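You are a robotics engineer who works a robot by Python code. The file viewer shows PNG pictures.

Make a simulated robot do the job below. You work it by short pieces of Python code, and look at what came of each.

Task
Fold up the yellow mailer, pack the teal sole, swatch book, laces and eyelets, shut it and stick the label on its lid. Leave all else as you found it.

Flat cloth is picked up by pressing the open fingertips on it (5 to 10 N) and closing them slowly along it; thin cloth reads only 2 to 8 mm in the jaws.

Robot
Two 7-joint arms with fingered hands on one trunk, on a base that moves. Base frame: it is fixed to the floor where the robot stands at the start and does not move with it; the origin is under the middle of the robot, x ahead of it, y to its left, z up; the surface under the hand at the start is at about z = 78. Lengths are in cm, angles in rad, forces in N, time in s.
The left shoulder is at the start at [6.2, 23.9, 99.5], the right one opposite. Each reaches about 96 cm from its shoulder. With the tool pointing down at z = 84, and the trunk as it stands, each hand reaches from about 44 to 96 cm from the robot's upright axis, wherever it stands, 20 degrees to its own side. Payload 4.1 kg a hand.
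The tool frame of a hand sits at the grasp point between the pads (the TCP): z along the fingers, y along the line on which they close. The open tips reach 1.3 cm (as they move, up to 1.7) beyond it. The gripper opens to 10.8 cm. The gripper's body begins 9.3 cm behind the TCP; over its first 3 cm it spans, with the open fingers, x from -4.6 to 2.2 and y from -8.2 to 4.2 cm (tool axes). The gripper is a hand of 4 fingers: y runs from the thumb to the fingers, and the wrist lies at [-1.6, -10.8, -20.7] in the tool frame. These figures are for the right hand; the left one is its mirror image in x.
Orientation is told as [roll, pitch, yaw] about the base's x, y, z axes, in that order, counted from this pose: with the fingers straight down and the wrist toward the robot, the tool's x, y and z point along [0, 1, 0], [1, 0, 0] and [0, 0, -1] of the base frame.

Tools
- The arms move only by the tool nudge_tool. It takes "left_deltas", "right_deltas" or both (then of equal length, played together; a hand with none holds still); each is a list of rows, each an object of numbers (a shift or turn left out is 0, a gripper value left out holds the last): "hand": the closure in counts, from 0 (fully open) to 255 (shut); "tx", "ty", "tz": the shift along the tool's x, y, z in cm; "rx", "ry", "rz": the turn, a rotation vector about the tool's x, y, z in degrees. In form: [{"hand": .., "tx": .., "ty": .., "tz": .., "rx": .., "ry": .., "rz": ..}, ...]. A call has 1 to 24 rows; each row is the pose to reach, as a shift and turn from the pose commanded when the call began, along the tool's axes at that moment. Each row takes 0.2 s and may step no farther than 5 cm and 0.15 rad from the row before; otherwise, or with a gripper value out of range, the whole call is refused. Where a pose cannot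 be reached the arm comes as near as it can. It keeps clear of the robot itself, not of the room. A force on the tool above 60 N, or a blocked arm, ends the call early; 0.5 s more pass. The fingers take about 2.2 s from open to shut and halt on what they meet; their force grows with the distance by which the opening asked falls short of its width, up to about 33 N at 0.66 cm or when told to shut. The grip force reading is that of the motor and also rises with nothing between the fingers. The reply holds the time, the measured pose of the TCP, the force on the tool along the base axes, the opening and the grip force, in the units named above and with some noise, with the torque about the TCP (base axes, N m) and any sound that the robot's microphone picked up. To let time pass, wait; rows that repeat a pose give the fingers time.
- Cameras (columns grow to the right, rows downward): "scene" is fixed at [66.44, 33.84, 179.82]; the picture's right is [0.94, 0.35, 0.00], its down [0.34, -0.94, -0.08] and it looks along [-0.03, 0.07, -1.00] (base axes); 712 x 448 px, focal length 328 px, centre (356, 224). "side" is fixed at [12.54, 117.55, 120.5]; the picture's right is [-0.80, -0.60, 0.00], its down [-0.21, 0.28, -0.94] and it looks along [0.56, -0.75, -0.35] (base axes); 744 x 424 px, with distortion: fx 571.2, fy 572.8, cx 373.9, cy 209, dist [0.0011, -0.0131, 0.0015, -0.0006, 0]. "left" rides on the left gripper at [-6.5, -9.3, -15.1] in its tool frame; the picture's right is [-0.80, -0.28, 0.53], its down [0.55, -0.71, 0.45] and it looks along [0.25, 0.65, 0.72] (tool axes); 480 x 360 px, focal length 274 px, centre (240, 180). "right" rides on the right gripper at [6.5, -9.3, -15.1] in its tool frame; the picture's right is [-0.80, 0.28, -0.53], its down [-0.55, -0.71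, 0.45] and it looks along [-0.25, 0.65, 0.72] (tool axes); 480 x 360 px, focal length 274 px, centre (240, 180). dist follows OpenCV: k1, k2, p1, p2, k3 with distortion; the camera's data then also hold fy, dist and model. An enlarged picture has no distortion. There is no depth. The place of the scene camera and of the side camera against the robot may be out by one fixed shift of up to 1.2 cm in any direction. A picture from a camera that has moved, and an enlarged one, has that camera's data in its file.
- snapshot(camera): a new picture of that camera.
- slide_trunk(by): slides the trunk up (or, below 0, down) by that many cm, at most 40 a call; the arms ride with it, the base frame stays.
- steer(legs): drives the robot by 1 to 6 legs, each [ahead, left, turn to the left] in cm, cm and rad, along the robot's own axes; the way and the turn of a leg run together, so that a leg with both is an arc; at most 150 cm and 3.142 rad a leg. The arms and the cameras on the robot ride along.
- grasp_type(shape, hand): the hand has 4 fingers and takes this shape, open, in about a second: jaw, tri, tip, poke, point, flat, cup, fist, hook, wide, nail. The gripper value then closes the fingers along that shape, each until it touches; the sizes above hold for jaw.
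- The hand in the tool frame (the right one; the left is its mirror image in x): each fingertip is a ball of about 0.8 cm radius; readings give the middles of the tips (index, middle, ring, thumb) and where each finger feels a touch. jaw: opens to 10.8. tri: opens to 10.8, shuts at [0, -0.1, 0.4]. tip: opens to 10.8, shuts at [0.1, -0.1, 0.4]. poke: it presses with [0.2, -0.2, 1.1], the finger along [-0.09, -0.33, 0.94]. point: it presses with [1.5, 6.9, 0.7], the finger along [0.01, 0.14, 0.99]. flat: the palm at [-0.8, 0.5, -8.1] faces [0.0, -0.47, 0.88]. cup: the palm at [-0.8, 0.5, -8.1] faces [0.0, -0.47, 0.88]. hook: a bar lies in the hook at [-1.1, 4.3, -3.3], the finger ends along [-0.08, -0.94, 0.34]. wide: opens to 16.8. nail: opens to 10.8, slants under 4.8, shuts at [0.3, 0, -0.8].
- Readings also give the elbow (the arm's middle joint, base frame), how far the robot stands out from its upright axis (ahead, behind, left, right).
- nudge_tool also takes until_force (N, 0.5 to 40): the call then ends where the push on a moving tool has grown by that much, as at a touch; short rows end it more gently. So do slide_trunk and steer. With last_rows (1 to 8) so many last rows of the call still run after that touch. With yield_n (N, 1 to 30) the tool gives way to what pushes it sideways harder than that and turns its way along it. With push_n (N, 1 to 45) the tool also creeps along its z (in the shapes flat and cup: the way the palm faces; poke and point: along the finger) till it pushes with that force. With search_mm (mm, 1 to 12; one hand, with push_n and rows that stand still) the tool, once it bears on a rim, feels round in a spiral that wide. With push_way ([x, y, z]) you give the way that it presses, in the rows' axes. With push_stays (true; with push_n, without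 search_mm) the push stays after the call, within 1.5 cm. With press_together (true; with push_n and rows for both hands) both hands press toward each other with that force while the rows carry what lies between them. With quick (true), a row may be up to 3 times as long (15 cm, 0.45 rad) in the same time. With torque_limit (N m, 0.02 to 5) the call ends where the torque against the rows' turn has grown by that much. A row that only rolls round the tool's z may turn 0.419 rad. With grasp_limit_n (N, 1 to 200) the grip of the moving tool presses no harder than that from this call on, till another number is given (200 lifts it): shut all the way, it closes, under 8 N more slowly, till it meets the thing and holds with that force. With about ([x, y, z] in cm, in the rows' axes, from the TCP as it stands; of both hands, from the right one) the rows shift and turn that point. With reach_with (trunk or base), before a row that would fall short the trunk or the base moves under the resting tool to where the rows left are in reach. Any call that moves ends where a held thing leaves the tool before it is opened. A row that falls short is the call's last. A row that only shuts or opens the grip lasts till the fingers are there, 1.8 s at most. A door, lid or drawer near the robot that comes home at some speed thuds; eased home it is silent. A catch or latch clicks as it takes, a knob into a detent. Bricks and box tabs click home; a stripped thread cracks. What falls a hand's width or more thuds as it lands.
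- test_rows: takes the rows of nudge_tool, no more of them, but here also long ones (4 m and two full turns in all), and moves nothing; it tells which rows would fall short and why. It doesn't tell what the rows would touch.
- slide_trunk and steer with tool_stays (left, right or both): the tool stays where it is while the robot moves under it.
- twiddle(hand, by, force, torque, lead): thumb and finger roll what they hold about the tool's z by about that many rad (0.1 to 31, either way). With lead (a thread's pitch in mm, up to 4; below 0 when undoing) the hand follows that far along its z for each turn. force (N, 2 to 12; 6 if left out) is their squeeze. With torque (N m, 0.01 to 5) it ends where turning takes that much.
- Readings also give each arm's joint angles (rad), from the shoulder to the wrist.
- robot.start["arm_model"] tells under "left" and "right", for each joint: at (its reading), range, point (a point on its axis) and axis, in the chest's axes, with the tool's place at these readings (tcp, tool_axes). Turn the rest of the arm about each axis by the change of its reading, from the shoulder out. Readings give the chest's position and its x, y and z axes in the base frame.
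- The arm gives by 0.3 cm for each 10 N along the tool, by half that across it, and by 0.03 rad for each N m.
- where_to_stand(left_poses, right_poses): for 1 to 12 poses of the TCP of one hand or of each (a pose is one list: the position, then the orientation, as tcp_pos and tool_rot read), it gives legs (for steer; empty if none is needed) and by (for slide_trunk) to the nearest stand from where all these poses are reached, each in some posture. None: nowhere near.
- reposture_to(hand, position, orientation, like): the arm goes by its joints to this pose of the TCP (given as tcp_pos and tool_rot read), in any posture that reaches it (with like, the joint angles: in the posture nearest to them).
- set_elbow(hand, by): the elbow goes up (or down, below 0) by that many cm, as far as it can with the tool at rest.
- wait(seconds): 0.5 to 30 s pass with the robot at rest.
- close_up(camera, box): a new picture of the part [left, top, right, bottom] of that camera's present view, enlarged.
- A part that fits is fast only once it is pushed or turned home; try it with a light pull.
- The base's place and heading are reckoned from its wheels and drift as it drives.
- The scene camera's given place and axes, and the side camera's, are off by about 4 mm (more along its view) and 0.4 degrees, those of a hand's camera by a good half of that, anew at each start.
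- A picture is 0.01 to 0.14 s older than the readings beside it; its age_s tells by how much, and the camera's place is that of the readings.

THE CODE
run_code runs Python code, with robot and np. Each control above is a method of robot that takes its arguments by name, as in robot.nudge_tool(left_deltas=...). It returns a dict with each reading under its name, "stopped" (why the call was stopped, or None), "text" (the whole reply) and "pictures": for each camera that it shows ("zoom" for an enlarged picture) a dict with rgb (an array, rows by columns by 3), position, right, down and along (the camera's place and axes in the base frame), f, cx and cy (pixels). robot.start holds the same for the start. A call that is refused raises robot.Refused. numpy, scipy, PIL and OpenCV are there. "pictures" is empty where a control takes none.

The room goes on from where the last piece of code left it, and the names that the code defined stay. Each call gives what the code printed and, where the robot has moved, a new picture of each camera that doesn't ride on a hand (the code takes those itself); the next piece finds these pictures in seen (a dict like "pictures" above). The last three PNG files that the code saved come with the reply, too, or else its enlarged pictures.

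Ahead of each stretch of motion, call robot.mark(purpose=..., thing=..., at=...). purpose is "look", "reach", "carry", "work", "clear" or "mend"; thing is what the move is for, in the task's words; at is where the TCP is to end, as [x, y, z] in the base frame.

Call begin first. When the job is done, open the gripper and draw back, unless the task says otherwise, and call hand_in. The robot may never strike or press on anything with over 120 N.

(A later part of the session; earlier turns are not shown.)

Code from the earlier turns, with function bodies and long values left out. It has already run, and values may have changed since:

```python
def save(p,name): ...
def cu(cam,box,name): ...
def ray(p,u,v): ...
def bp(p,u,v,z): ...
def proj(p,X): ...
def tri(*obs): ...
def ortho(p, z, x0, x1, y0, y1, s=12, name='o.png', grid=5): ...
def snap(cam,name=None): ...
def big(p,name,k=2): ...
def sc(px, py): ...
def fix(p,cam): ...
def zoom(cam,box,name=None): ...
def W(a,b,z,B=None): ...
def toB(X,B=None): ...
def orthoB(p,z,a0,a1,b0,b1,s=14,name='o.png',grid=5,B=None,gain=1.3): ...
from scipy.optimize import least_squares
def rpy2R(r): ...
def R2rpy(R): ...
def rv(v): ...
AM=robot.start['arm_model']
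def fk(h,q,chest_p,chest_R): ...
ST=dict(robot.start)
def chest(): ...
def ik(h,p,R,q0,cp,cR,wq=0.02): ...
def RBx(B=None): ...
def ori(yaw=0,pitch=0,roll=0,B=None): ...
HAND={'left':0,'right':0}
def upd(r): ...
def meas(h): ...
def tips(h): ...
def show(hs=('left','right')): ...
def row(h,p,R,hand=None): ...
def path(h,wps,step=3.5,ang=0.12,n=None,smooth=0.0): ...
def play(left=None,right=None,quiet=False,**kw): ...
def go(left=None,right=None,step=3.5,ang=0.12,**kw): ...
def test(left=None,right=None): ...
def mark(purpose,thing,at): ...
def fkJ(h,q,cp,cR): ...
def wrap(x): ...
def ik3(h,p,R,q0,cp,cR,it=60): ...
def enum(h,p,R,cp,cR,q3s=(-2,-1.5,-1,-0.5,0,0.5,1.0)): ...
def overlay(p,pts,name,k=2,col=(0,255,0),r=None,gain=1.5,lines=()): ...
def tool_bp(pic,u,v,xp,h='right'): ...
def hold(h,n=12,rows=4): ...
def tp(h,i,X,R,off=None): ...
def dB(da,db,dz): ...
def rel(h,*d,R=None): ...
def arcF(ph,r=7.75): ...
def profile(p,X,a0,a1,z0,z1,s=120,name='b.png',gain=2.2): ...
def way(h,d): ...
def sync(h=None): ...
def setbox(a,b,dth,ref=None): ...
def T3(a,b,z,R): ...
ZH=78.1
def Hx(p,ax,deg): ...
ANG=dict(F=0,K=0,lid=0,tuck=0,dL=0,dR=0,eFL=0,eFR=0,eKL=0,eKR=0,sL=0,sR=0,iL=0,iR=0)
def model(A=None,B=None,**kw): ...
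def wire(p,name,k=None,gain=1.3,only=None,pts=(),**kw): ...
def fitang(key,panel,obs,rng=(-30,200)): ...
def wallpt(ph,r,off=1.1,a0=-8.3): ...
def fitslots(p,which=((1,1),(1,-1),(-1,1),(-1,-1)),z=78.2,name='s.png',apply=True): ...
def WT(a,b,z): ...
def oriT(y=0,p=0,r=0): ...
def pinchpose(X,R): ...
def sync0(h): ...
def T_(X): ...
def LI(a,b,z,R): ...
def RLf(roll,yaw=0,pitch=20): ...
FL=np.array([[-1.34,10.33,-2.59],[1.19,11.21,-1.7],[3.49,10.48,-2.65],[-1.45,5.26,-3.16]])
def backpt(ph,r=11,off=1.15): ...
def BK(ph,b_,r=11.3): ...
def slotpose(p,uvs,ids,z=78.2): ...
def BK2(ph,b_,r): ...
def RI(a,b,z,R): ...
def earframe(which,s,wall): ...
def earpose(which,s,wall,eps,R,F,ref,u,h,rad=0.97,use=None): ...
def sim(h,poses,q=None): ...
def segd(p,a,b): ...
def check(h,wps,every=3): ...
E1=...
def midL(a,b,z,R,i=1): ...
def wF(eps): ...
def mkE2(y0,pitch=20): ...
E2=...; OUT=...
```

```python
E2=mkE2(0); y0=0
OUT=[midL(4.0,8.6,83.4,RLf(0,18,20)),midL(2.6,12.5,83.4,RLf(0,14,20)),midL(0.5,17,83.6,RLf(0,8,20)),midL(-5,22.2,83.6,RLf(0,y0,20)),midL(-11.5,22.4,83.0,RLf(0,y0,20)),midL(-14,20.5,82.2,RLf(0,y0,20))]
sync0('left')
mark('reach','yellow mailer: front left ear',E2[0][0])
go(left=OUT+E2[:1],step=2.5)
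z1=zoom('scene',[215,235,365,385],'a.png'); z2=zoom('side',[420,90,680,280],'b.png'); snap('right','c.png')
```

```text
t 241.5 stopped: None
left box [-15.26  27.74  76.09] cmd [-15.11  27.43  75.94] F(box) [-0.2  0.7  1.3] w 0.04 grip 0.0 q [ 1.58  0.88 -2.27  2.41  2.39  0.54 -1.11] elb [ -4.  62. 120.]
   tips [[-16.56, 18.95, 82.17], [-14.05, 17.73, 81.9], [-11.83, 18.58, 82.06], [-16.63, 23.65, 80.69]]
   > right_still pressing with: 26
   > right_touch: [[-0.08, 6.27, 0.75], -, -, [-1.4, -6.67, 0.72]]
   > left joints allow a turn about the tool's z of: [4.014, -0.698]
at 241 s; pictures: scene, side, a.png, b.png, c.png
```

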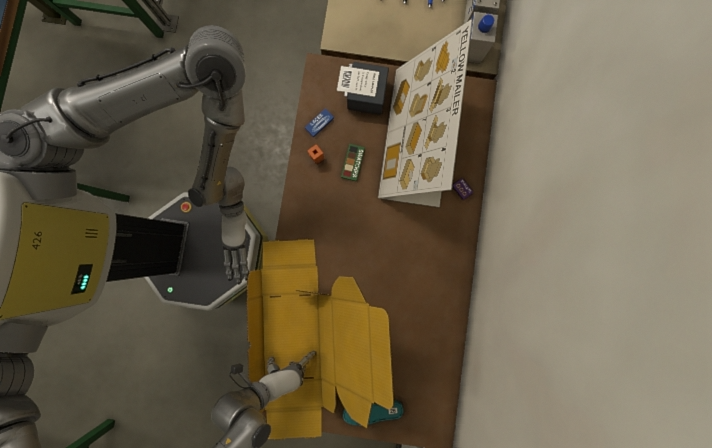

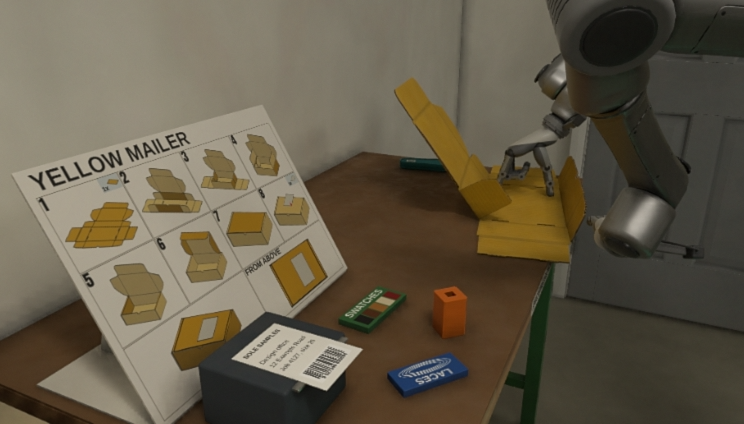

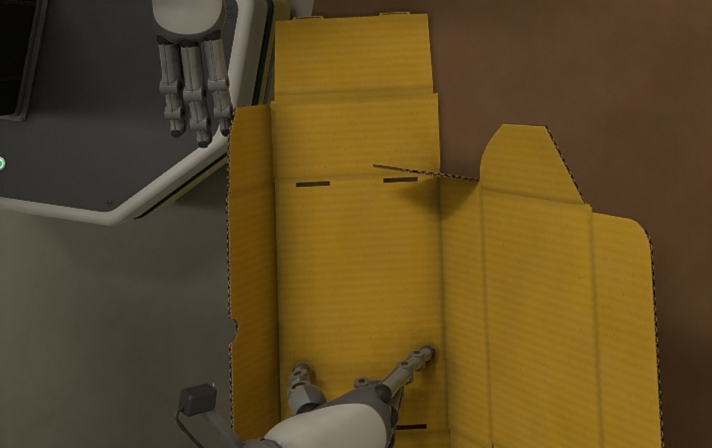

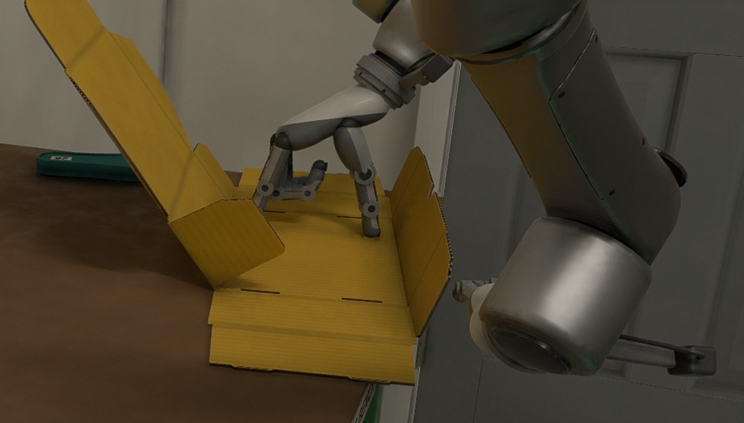

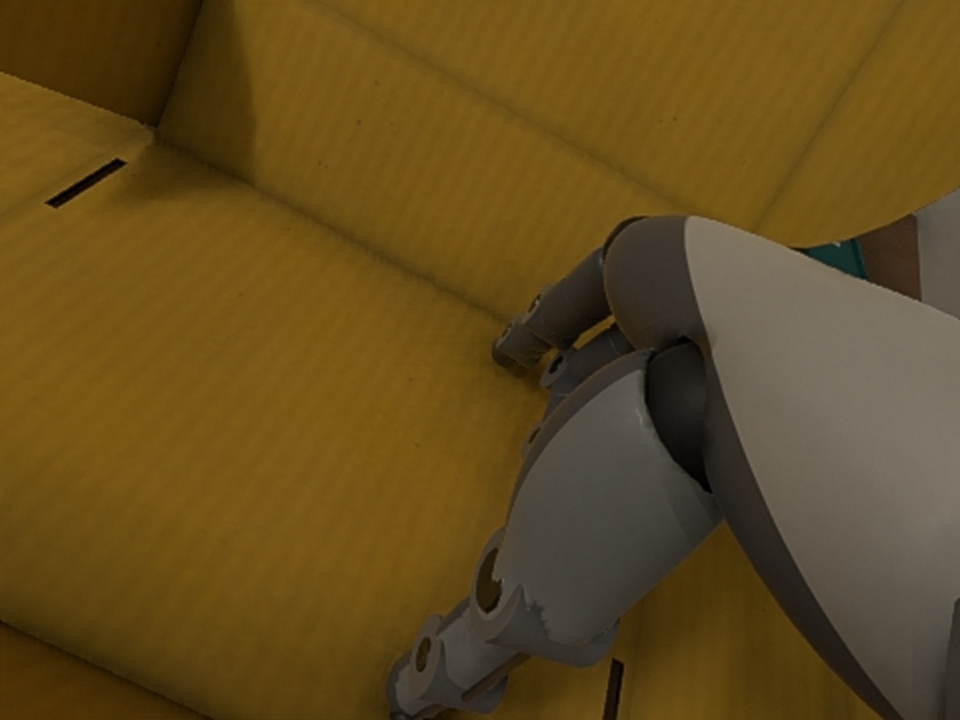

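```python
wire(z2,'a.png',K=58,eKL=83,only=['K','eKL','lid','F','eFL','base'])
mark('work','yellow mailer: front left ear',E2[-1][0])
go(left=E2[1:],step=1.6,until_force=9)
z1=zoom('scene',[215,235,365,385],'b.png'); snap('right','c.png')
```

```text
t 249.8 stopped: None
left box [-4.74 16.09 76.93] cmd [-4.69 15.79 76.99] F(box) [ 1.4  0.6 -0.8] w 0.04 grip 0.0 q [ 1.46  0.77 -1.9   1.99  2.08  0.03 -0.74] elb [ -3.  58. 116.]
   tips [[-7.4, 7.51, 83.1], [-5.17, 5.91, 82.83], [-2.94, 6.68, 83.03], [-6.78, 12.31, 81.55]]
   > left_touch: [[-1.79, 10.92, -2.46], -, -, -]
   > right_still pressing with: 26
   > right_touch: [[-0.11, 6.45, 0.74], -, -, [-1.4, -6.67, 0.64]]
   > left joints allow a turn about the tool's z of: [4.712, -0.873]
at 250 s; pictures: scene, side, a.png, b.png, c.png
```

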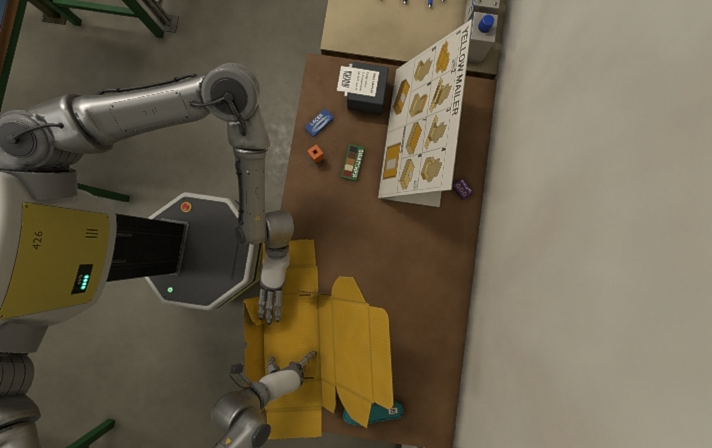

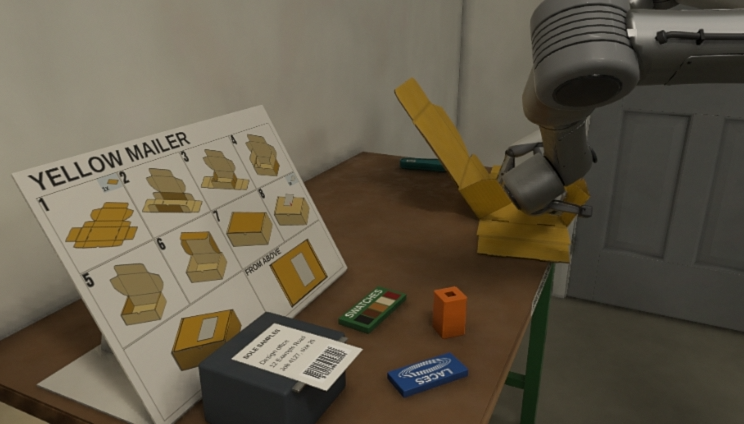

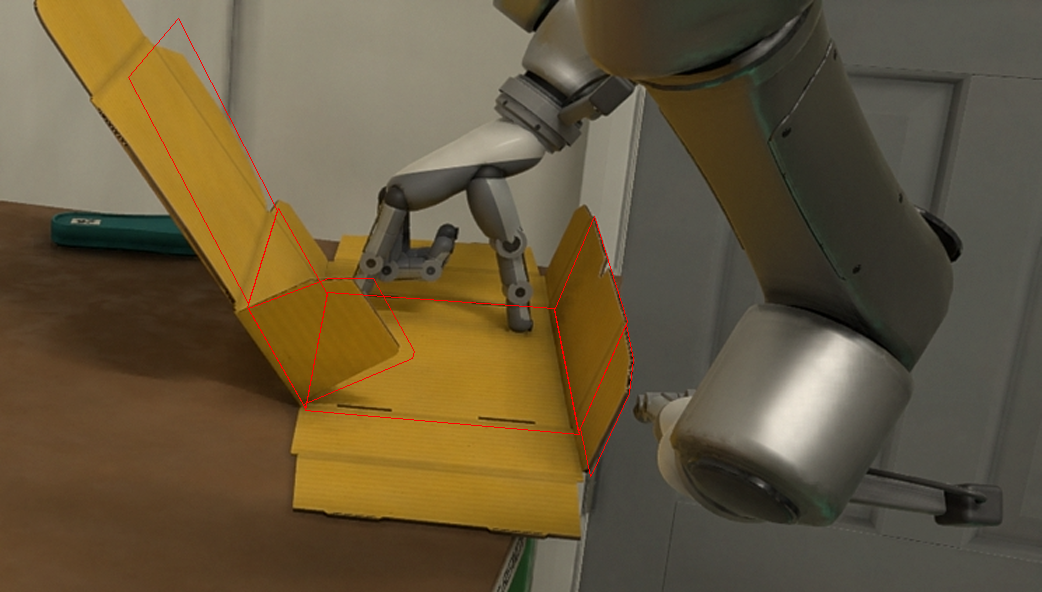

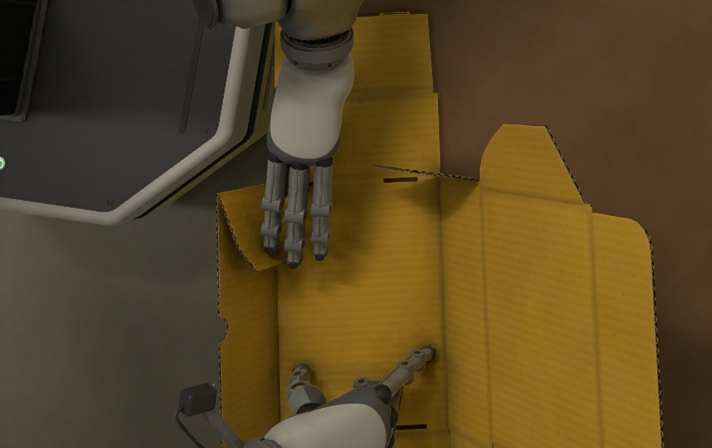

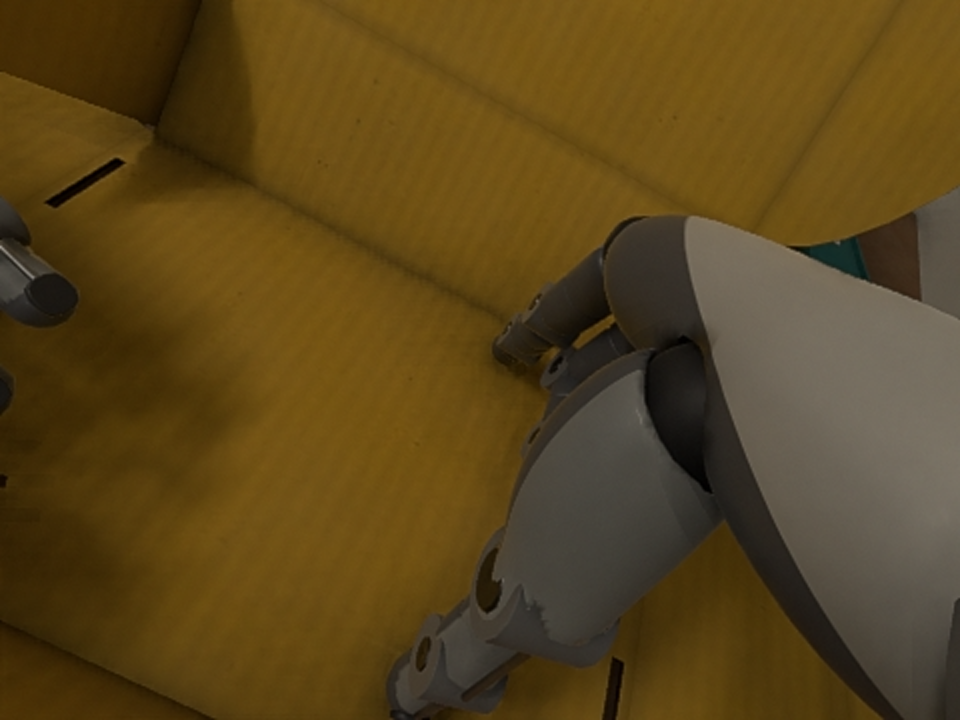

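```python
for i in range(4):
    r=robot.wait(seconds=2.5); upd(r)
    print(r['time_s'], np.round(RBx().T@np.array(r['left_contact_force']),2), r['left_torque'] if 'left_torque' in r else '')
print(r['text'])
z1=zoom('scene',[215,235,365,385],'b.png')
```

```text
252.4 [-0.32  0.79  0.4 ] [-0.08, 0.0, 0.04]
254.9 [ 0.16  0.37 -0.8 ] [-0.02, -0.01, 0.03]
257.4 [ 0.47  0.34 -0.2 ] [-0.07, 0.01, 0.0]
259.9 [0.81 0.63 0.2 ] [-0.06, -0.01, 0.03]
time_s: 259.9
left_tcp_pos: [46.31, 16.57, 76.93]
left_tool_rot: [-0.002, -0.35, -1.343]
left_contact_force: [0.5, 0.9, 0.2]
left_mean force: [0.23, 0.33, 0.11]
left_torque: [-0.06, -0.01, 0.03]
left_gripper_width: 10.35
left_finger_force: 0.0
left_shape: flat
left_fingertips: [[-1.2, 10.4, -2.72], [1.33, 11.51, -2.08], [3.39, 10.5, -2.67], [-1.36, 5.41, -2.94]]
left_touch: [[-1.78, 11.01, -2.37], -, -, -]
left_joint angles: [1.461, 0.768, -1.899, 1.991, 2.075, 0.035, -0.742]
left_elbow: [31.27, 55.92, 115.46]
right_tcp_pos: [59.32, -0.99, 79.26]
right_tool_rot: [0.214, 0.017, 0.435]
right_contact_force: [-1.0, -0.7, 24.7]
right_mean force: [-1.1, -1.08, 24.61]
right_still pressing with: 26
right_torque: [-0.6, 0.78, 0.08]
right_gripper_width: 10.28
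right_finger_force: 0.1
right_shape: nail
right_fingertips: [[0.01, 6.35, 0.2], [-1.05, -0.39, -5.07], [-2.76, -0.79, -6.01], [-0.66, -6.09, 0.07]]
right_touch: [[-0.16, 6.31, 0.77], -, -, [-1.44, -6.72, 0.66]]
right_joint angles: [1.646, 1.115, -2.124, 1.791, -2.21, 0.286, -1.737]
right_elbow: [42.41, -30.3, 124.59]
trunk travel left (down, up): [-65.0, 29.0]
robot x, y, heading: [-4.01, 8.74, 0.202]
stands out: [67.0, 28.9, 46.7, 56.5]
chest position: [-3.66, 8.98, 114.22]
chest axes: [[0.9788, 0.205, -0.002], [-0.205, 0.9788, -0.0003], [0.0019, 0.0007, 1.0]]
at 260 s; pictures: scene, side, b.png
```

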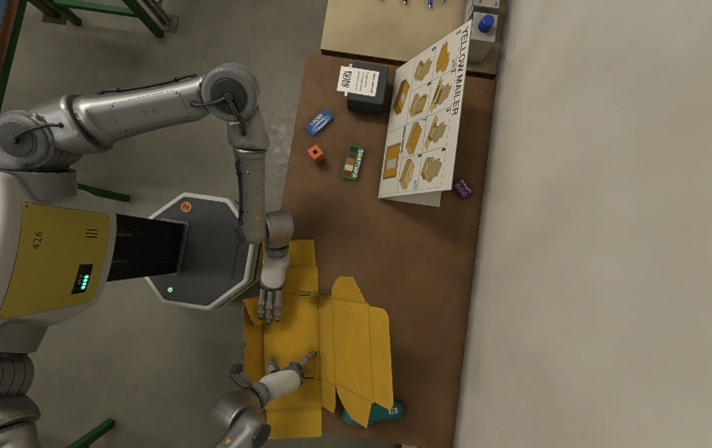

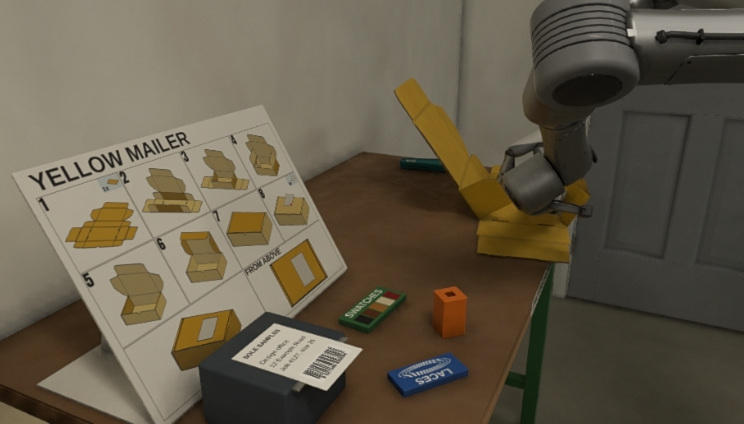

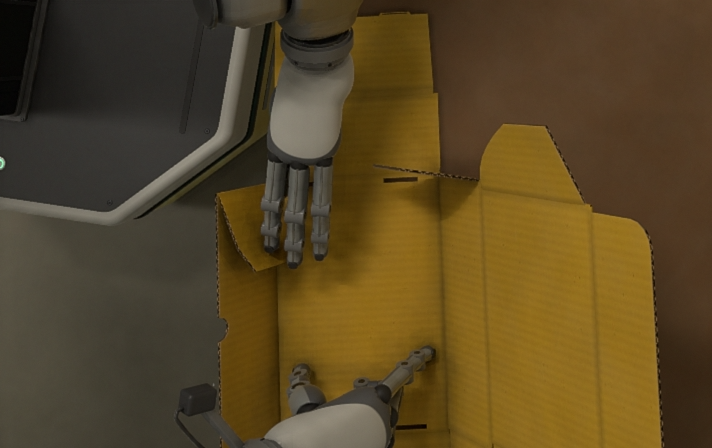

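```python
def sidept(s,th,ph=0,r=None,d=None,off=0.0):
    """point on the side flap (b,z): on the outer panel at r from the base hinge, or on the inner panel at d past the 2nd rim crease; off>0 = outside (lower) face side"""
    t=np.radians(th); p=np.radians(ph); o=np.array([12.85,ZH]); e=lambda x:np.array([np.cos(x),np.sin(x)]); n=lambda x:np.array([np.sin(x),-np.cos(x)])
    if r is not None: X=o+r*e(t)+off*n(t)
    else: X=o+7.85*e(t)+0.7*e(t+p/2)+d*e(t+p)+off*n(t+p)
    return s*X[0],X[1]
def jaw(hv):
    g=10.8*(1-hv/255)/2+0.8; zz=0.3+0.45*np.sin(np.pi*hv/255)
    return np.array([0.7*(1-hv/255),-g,zz-0.1]),np.array([0,g,zz+0.1])
def thumbL(a,b,z,pitch,hv,yaw=-90): R=ori(yaw,pitch); return (W(a,b,z)-R@jaw(hv)[0],R,hv)
BK=[E2[7],E2[5],midL(-5.2,17,84,RLf(0,0,22)),(W(-6.5,33,84),ori(-90,45))]
G0=[thumbL(-6.3,31.2,76.8,48,150),thumbL(-6.3,27.2,76.7,48,150)]
G1=[thumbL(a,*sidept(1,th,8,d=d,off=0.97),p,150) for a,th,d,p in [(-6.0,6,5.6,49),(-4.5,14,4.8,50),(-2.5,22,3.8,52),(-1.0,29,3.0,53)]]
def pinL(a,th,ph,d,lead): 
    R=ori(-90,90-(th+ph)-lead); return (W(a,*sidept(1,th,ph,d=d))-R@np.array([0,0,0.35]),R,255)
G2=[pinL(-1,th,ph,3.0,ld) for th,ph,ld in [(29,8,0),(28,20,8),(27,35,14),(26,50,15),(25,65,15),(24,80,12)]]
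for w in G0+G1+G2: print(np.round(toB(w[0]),1),end='')
print()
test(left=BK+G0+G1+G2); check('left',BK+G0+G1); check('left',BK+G0+G1+G2)
```

```text
[-6.6 29.6 79.5][-6.6 25.6 79.4][-6.3 25.5 82.2][-4.8 24.5 83.8][-2.8 23.2 85.2][-1.3 22.  86.1][-1.  23.  84.3][-1.  22.5 84.7][-1.  21.8 85.1][-1.  21.1 85.3][-1.  20.3 85.3][-1.  19.4 85.1]
every row is in reach
left fingertips at the last pose, as now bent (base frame): [[51.4, 11.1, 82.9], [53.9, 11.4, 82.0], [55.7, 12.9, 82.8], [49.5, 15.0, 85.5]]
min dist to orange 15.5 err 0.02 margins [1.38 1.2  0.44 0.26 0.63 1.33 2.17] elbow z 109 end q [ 1.2   1.05 -1.89  2.03  1.13  0.66 -0.03] end elbow [-29.  50. 111.]
min dist to orange 14.6 err 0.03 margins [0.75 0.69 0.2  0.25 0.34 1.3  2.17] elbow z 109 end q [ 2.21  0.29 -2.37  1.85  2.52 -0.3  -0.34] end elbow [-25.  14. 137.]
at 260 s; pictures: scene, side
```

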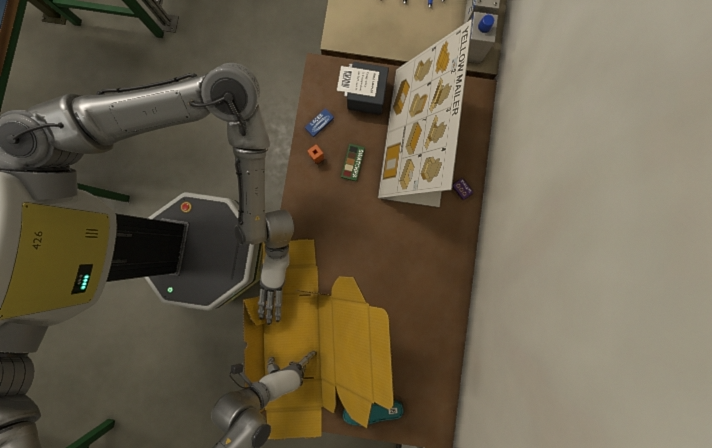

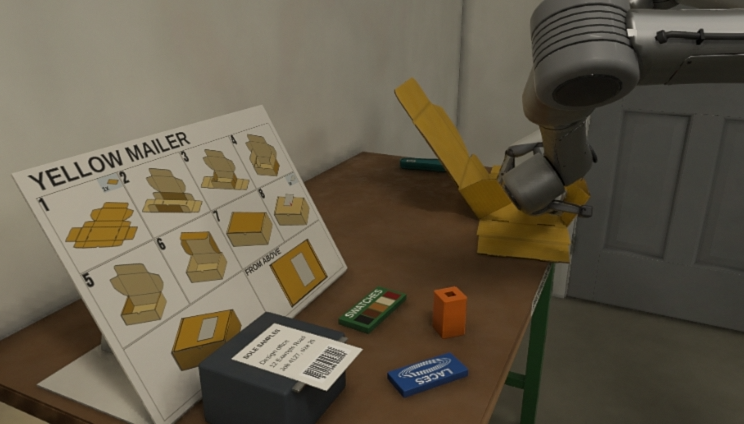

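```python
sync0('left')
mark('reach','yellow mailer: left side flap',G0[0][0])
go(left=BK,step=3,quiet=True)
r=robot.grasp_type(shape='jaw',hand='left'); upd(r); HAND['left']=0; print(r['left_fingertips'])
go(left=[(G0[0][0]+dB(0,0.8,2.5),G0[0][1],130),G0[0]],step=1.2)
print(ST['left_fingertips'])
z1=zoom('scene',[215,215,365,365],'a.png'); z2=zoom('side',[420,90,680,280],'b.png'); snap('left','c.png')
```

```text
[[-0.85, 6.12, 0.38], [1.02, 6.42, 0.42], [2.83, 6.94, -0.12], [0.78, -5.83, 0.32]]
t 264.6 stopped: None
left box [-6.43 29.58 79.54] cmd [-6.59 29.65 79.47] F(box) [-0.4 -0.3 -0.1] w 4.93 grip 11.6 q [ 1.09  1.15 -2.    2.08  1.01  0.68 -0.1 ] elb [-12.  75. 110.]
   tips [[-7.31, 27.13, 81.63], [-5.49, 27.27, 81.44], [-3.73, 27.54, 81.87], [-6.15, 31.46, 76.94]]
   > right_still pressing with: 26
   > right_touch: [[-0.11, 6.31, 0.71], -, -, [-1.39, -6.84, 0.72]]
   > left joints allow a turn about the tool's z of: [2.967, -1.396]
[[-0.88, 3.19, 0.42], [0.94, 2.96, 0.44], [2.7, 3.1, -0.05], [0.28, -3.19, 0.35]]
at 265 s; pictures: scene, side, a.png, b.png, c.png
```

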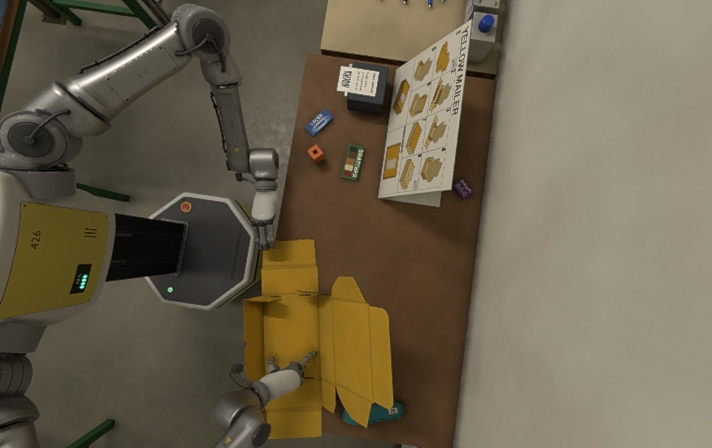

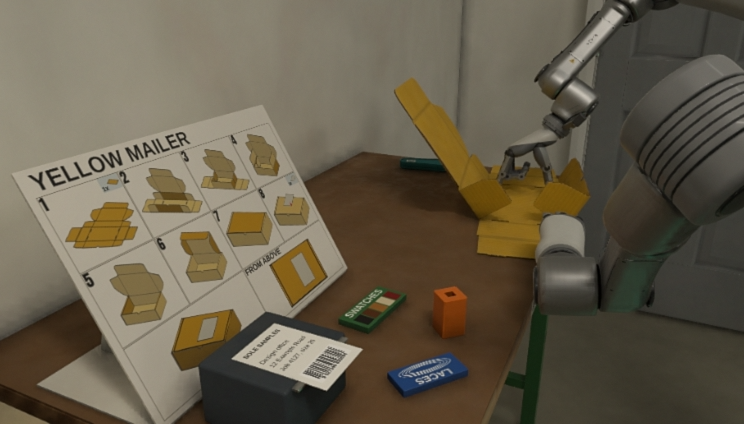

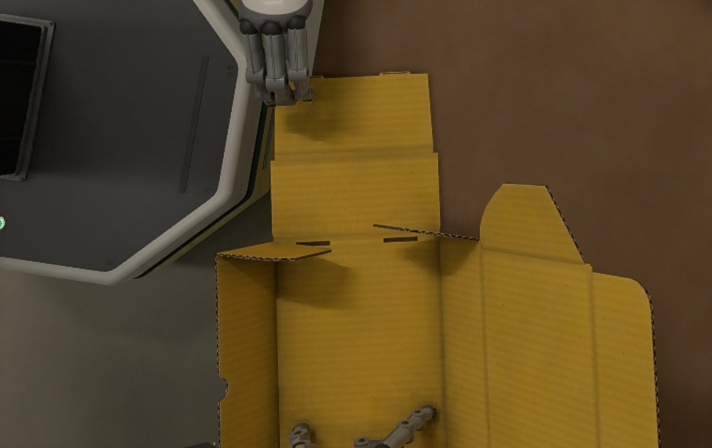

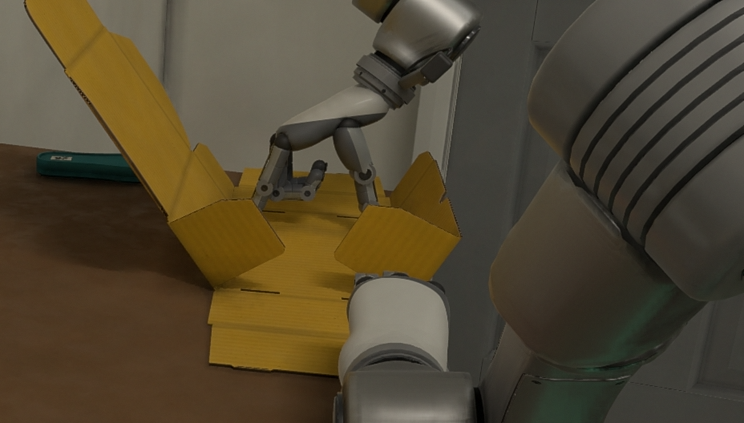

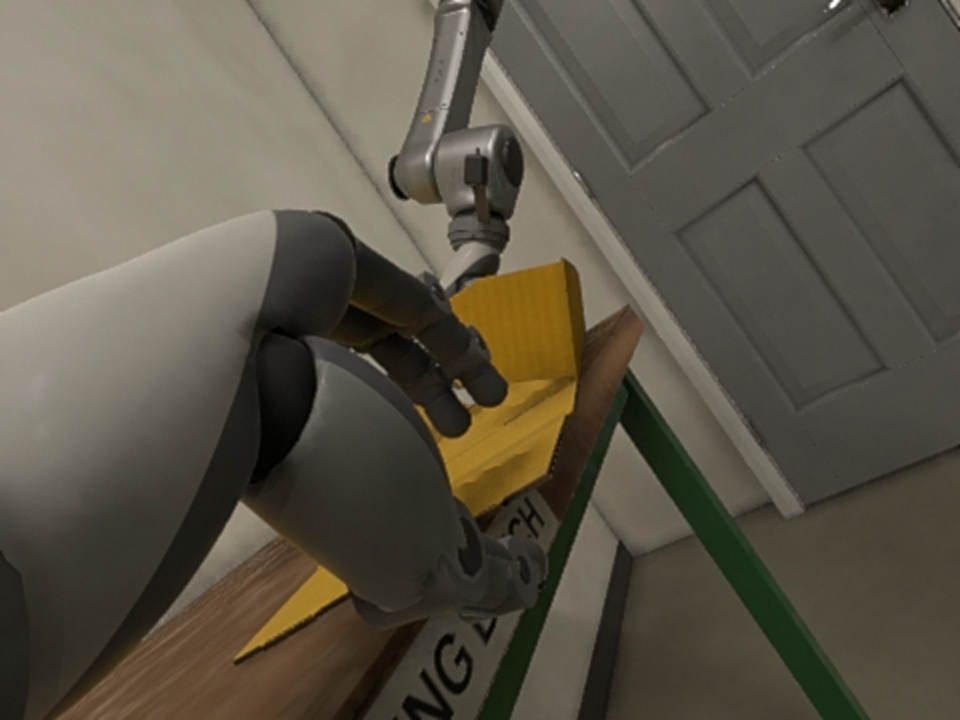

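```python
z1=zoom('scene',[235,275,335,338]); z2=zoom('side',[460,150,610,236])
wire(z1,'a.png',F=62,K=57,eKL=81,eFL=98,only=['K','eKL','F','eFL','base','sL'])
wire(z2,'b.png',F=62,K=57,eKL=81,eFL=98,only=['K','eKL','F','eFL','base','sL'])
```

```text
at 265 s; pictures: a.png, b.png
```

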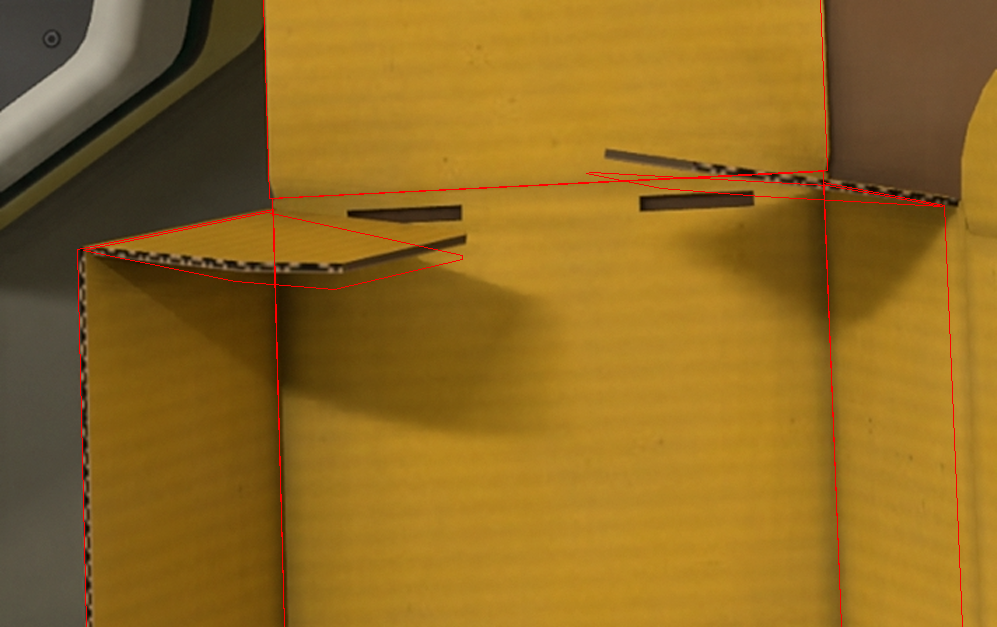

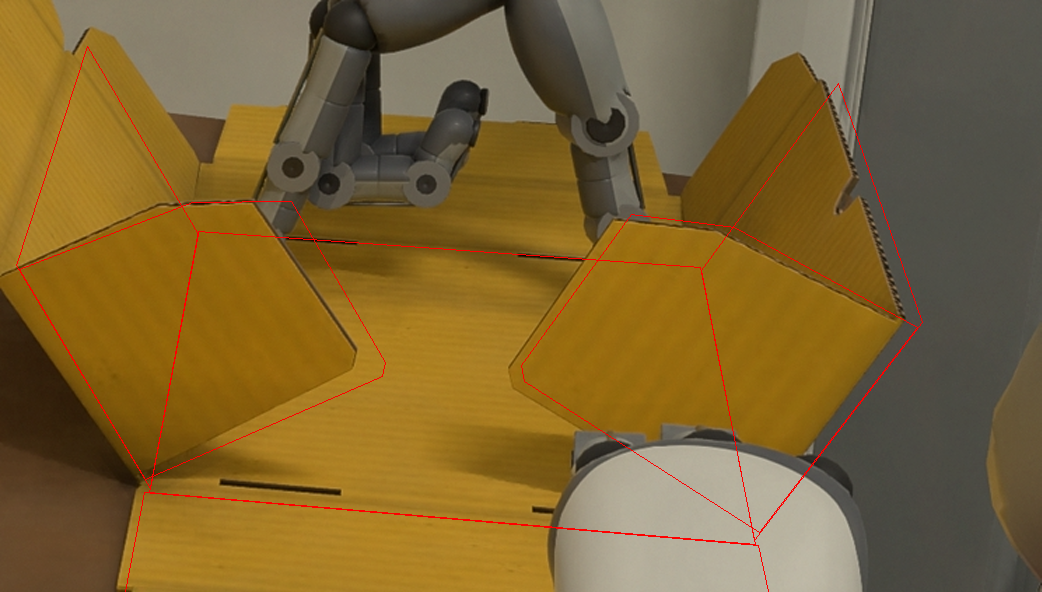

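```python
ANG.update(F=63,K=54,eKL=76,eFL=93)
def jaw(hv):
    g=10.8*(1-hv/255)/2+0.8
    return np.array([0.7*(1-hv/255),-g-0.1,0.33]),np.array([0,g,0.42])
G0=[thumbL(-6.3,27.4,76.6,48,150)]
G1=[thumbL(a,*sidept(1,th,8,d=d,off=0.97),p,150) for a,th,d,p in [(-6.2,3,5.9,49),(-5.5,11,5.3,50),(-3.5,20,4.2,52),(-1.0,28,3.2,53)]]
mark('work','yellow mailer: left side flap',G1[-1][0])
go(left=G0+G1,step=1.5,until_force=9)
z1=zoom('scene',[215,215,365,365],'a.png'); z2=zoom('side',[420,90,680,280],'b.png'); snap('left','c.png')
```

```text
t 270.7 stopped: None
left box [-1.37 21.78 86.09] cmd [-1.29 21.92 85.95] F(box) [-1.5  1.7 -1. ] w 4.53 grip 0.0 q [ 1.19  1.05 -1.87  2.04  1.13  0.64 -0.03] elb [ -8.  71. 111.]
   tips [[-2.23, 19.63, 88.25], [-0.43, 19.64, 88.19], [1.33, 19.94, 88.59], [-1.24, 23.26, 83.45]]
   > left_touch: [-, -, -, [0.22, -2.23, 0.26]]
   > right_still pressing with: 26
   > right_touch: [[-0.1, 6.35, 0.7], -, -, [-1.35, -6.83, 0.73]]
   > left joints allow a turn about the tool's z of: [3.316, -1.222]
at 271 s; pictures: scene, side, a.png, b.png, c.png
```

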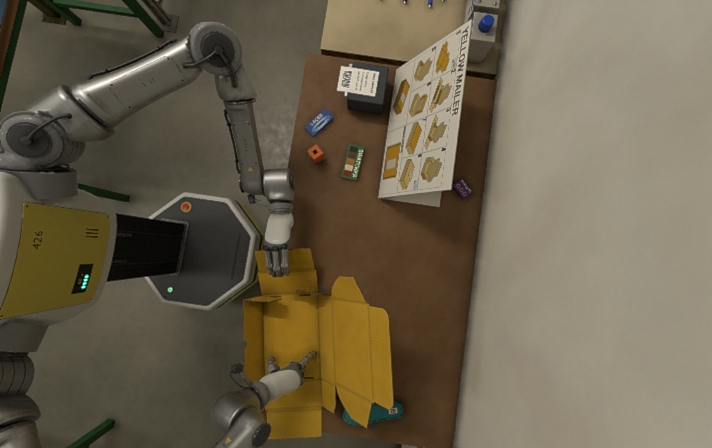

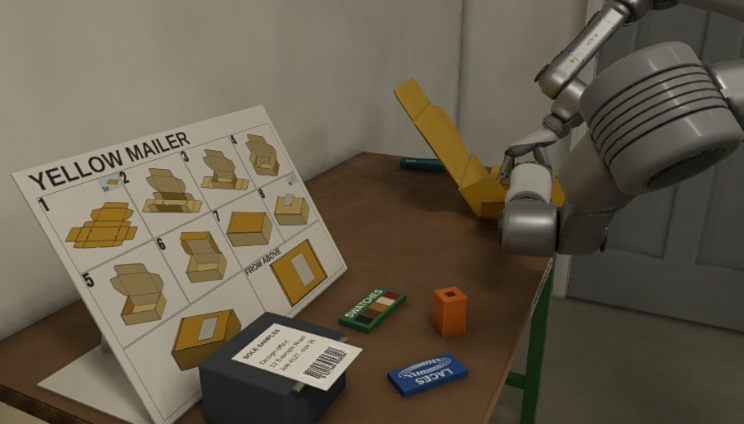

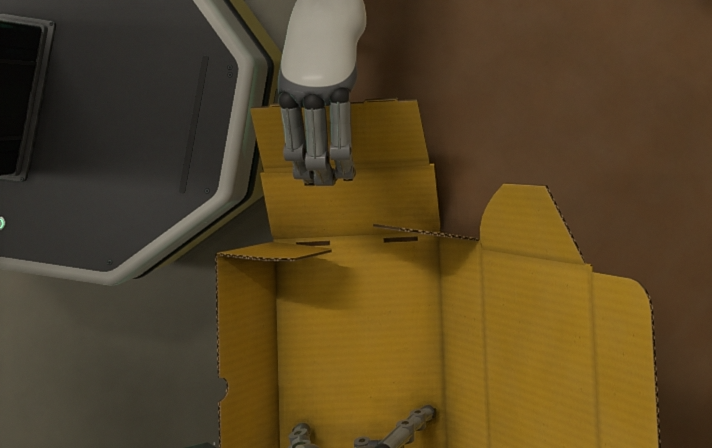

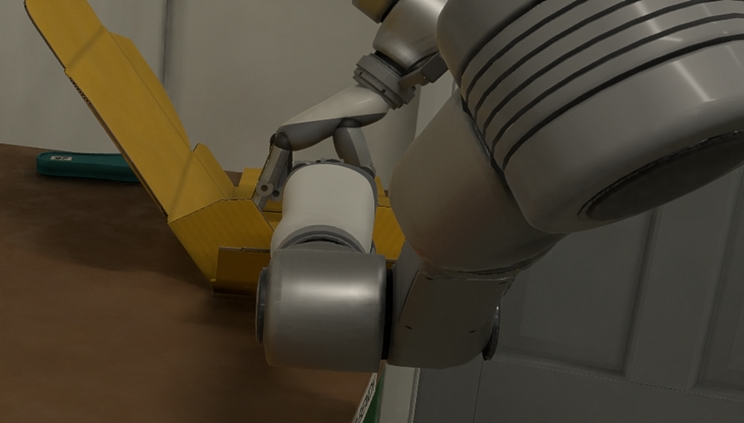

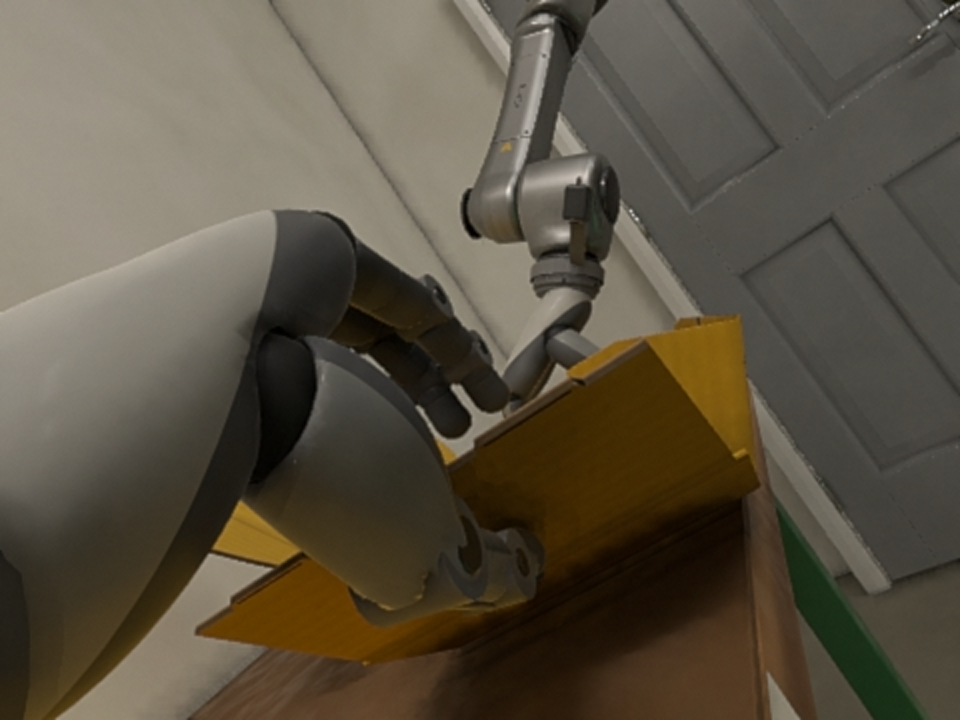

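```python
pl=snap('left')
def fitside(p,obs,x0,s='L',k=2.0):
    """obs: list of (panel, corner index, u, v)"""
    def f(x):
        P=model(**{'s'+s:x[0],'i'+s:x[1]}); return np.concatenate([proj(p,P[n+s][i])*k-np.array([u,v]) for n,i,u,v in obs])
    r=least_squares(f,x0); print(np.round(r.x,1),np.round(r.fun,1)); return r.x
x=fitside(pl,[('i',1,645,341),('i',2,196,630),('s',1,758,486),('s',2,365,663)],[28,8])
wire(pl,'a.png',sL=x[0],iL=x[1],only=['sL','iL','eFL'])
```

```text
[22.9 22.6] [ -4.2   1.7  -5.1   0.   -3.1 -14.4  -1.4  20.1]
at 271 s; pictures: a.png
```

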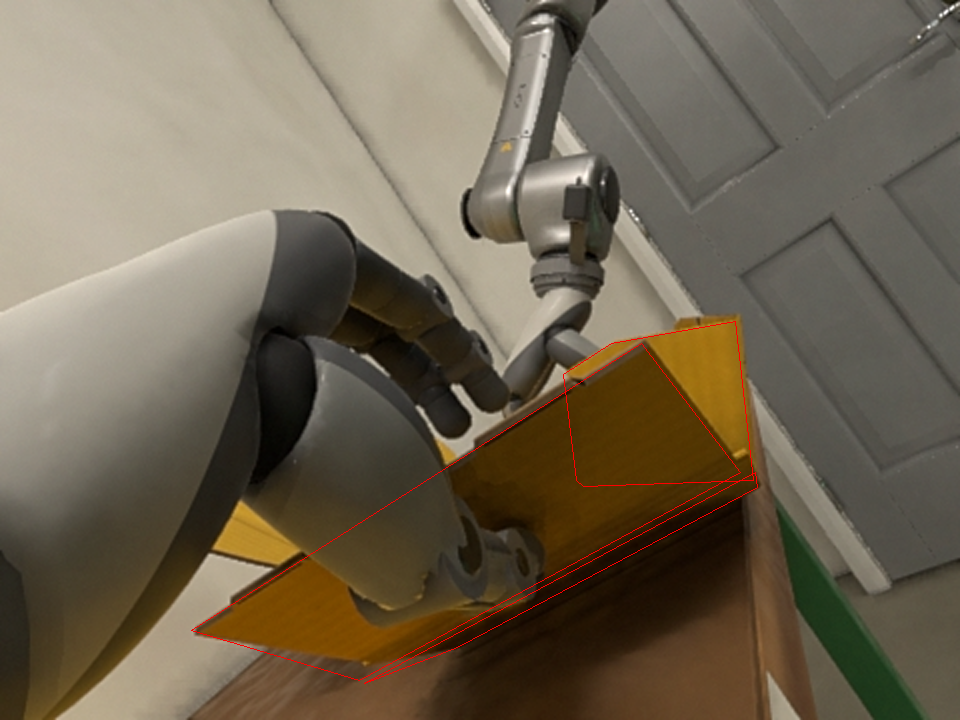

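```python
x=fitside(pl,[('i',1,645,341),('i',2,196,630),('s',1,744,453),('s',2,368,662)],[28,8])
th0,ph0=x
G2=[pinL(-1.2,th,ph,3.0,ld) for th,ph,ld in [(th0,ph0,0),(26,ph0+10,8),(25,38,14),(24,52,15),(23,66,14),(22,82,12)]]
print([np.round(toB(w[0]),1).tolist() for w in G2])
mark('work','yellow mailer: left inner wall, crease the rim',G2[-1][0])
P=path('left',[G2[0]],n=5)
play(left=P+[P[-1]],grasp_limit_n=16)
snap('left','a.png')
```

```text
[27.5 12.7] [ -5.3  -0.2 -11.3   2.   -1.1   1.8  -8.8   4.6]
[[-1.2, 23.0, 84.3], [-1.2, 22.6, 84.5], [-1.2, 21.9, 84.9], [-1.2, 21.2, 85.1], [-1.2, 20.4, 85.1], [-1.2, 19.6, 84.9]]
t 272.5 stopped: None
left box [-1.13 22.8  84.42] cmd [-1.2  22.96 84.27] F(box) [-0.1  0.5 -0.6] w 1.56 grip 6.3 q [ 1.19  1.05 -1.9   2.02  1.12  0.62 -0.03] elb [ -9.  70. 111.]
   tips [[-2.05, 22.11, 84.5], [-0.14, 22.11, 84.66], [1.51, 22.23, 85.05], [-0.81, 24.55, 81.86]]
   > left_touch: [-, -, -, [0.14, -3.18, -3.8]]
   > right_still pressing with: 26
   > right_touch: [[-0.22, 6.3, 0.7], -, -, [-1.36, -6.78, 0.65]]
   > left joints allow a turn about the tool's z of: [3.316, -1.222]
at 273 s; pictures: scene, side, a.png
```

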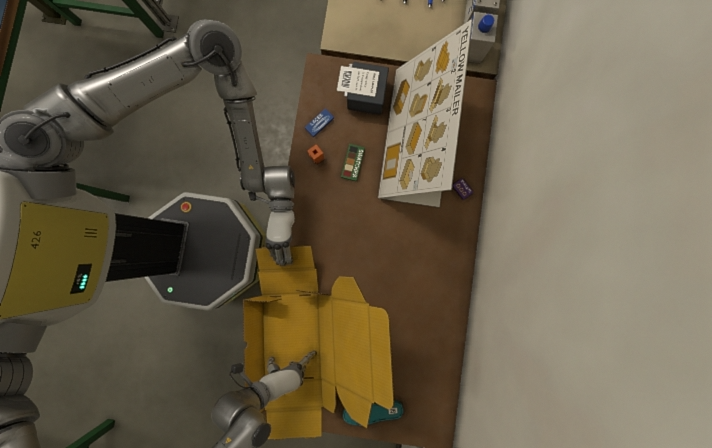

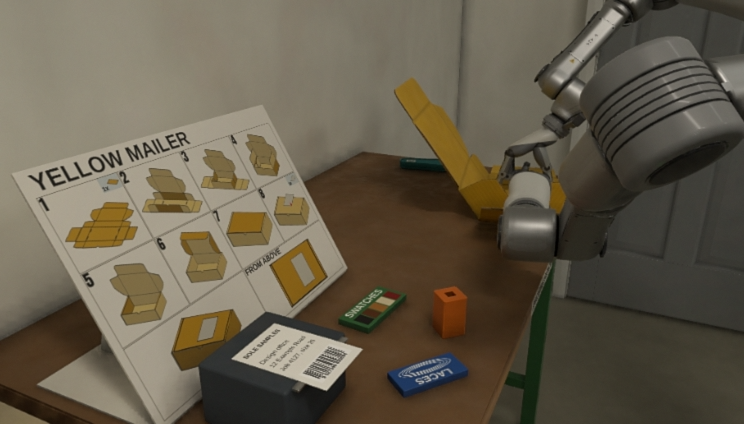

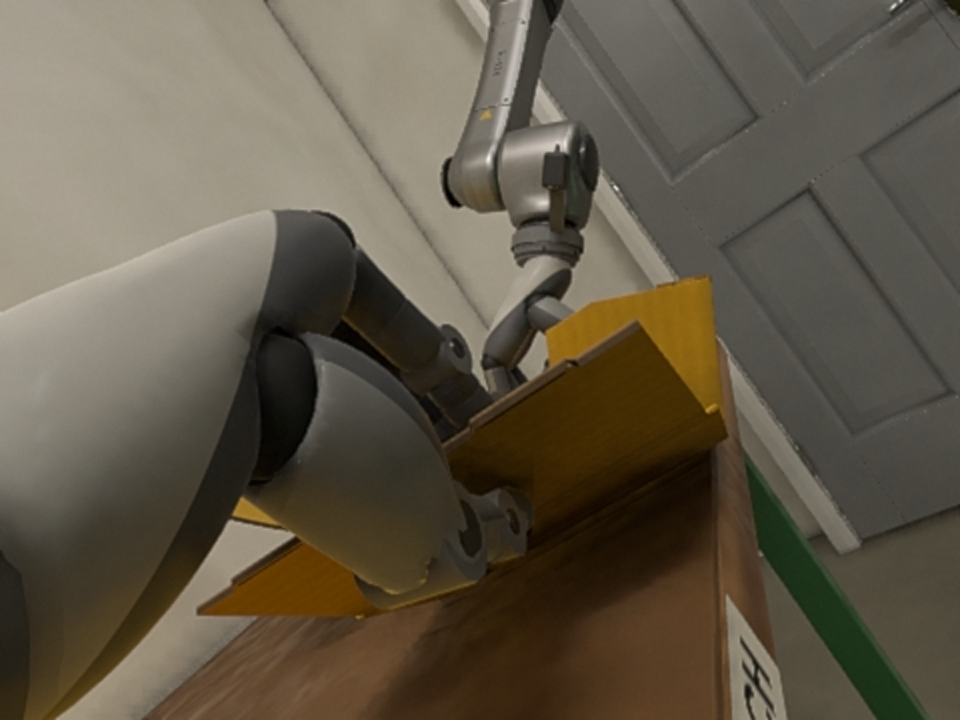

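```python
go(left=G2[1:4],step=1.5,ang=0.1,until_force=10)
print(ST['left_fingertips'])
pl=snap('left','a.png'); z1=zoom('scene',[215,215,365,365],'b.png'); z2=zoom('side',[420,90,680,280],'c.png')
```

```text
t 275.7 stopped: None
left box [-1.32 20.79 85.15] cmd [-1.2  21.19 85.09] F(box) [-0.2 -6.2 -2.2] w 0.04 grip 16.1 q [ 1.28  0.92 -1.44  2.14  1.25 -0.73  0.18] elb [ -5.  65. 113.]
   tips [[-1.72, 20.9, 84.84], [-0.34, 20.77, 84.78], [1.41, 20.67, 85.19], [-1.28, 22.42, 85.02]]
   > left_touch: [[-0.44, -0.39, 0.47], [0.87, -0.44, 0.6], -, [0.03, -0.98, -0.03]]
   > right_still pressing with: 26
   > right_touch: [[-0.08, 6.38, 0.71], -, -, [-1.4, -6.71, 0.78]]
   > left joints allow a turn about the tool's z of: [3.316, -2.443]
[[-0.4, -0.1, 0.31], [0.98, 0.02, 0.37], [2.73, 0.11, -0.04], [0.03, -1.62, 0.15]]
at 276 s; pictures: scene, side, a.png, b.png, c.png
```

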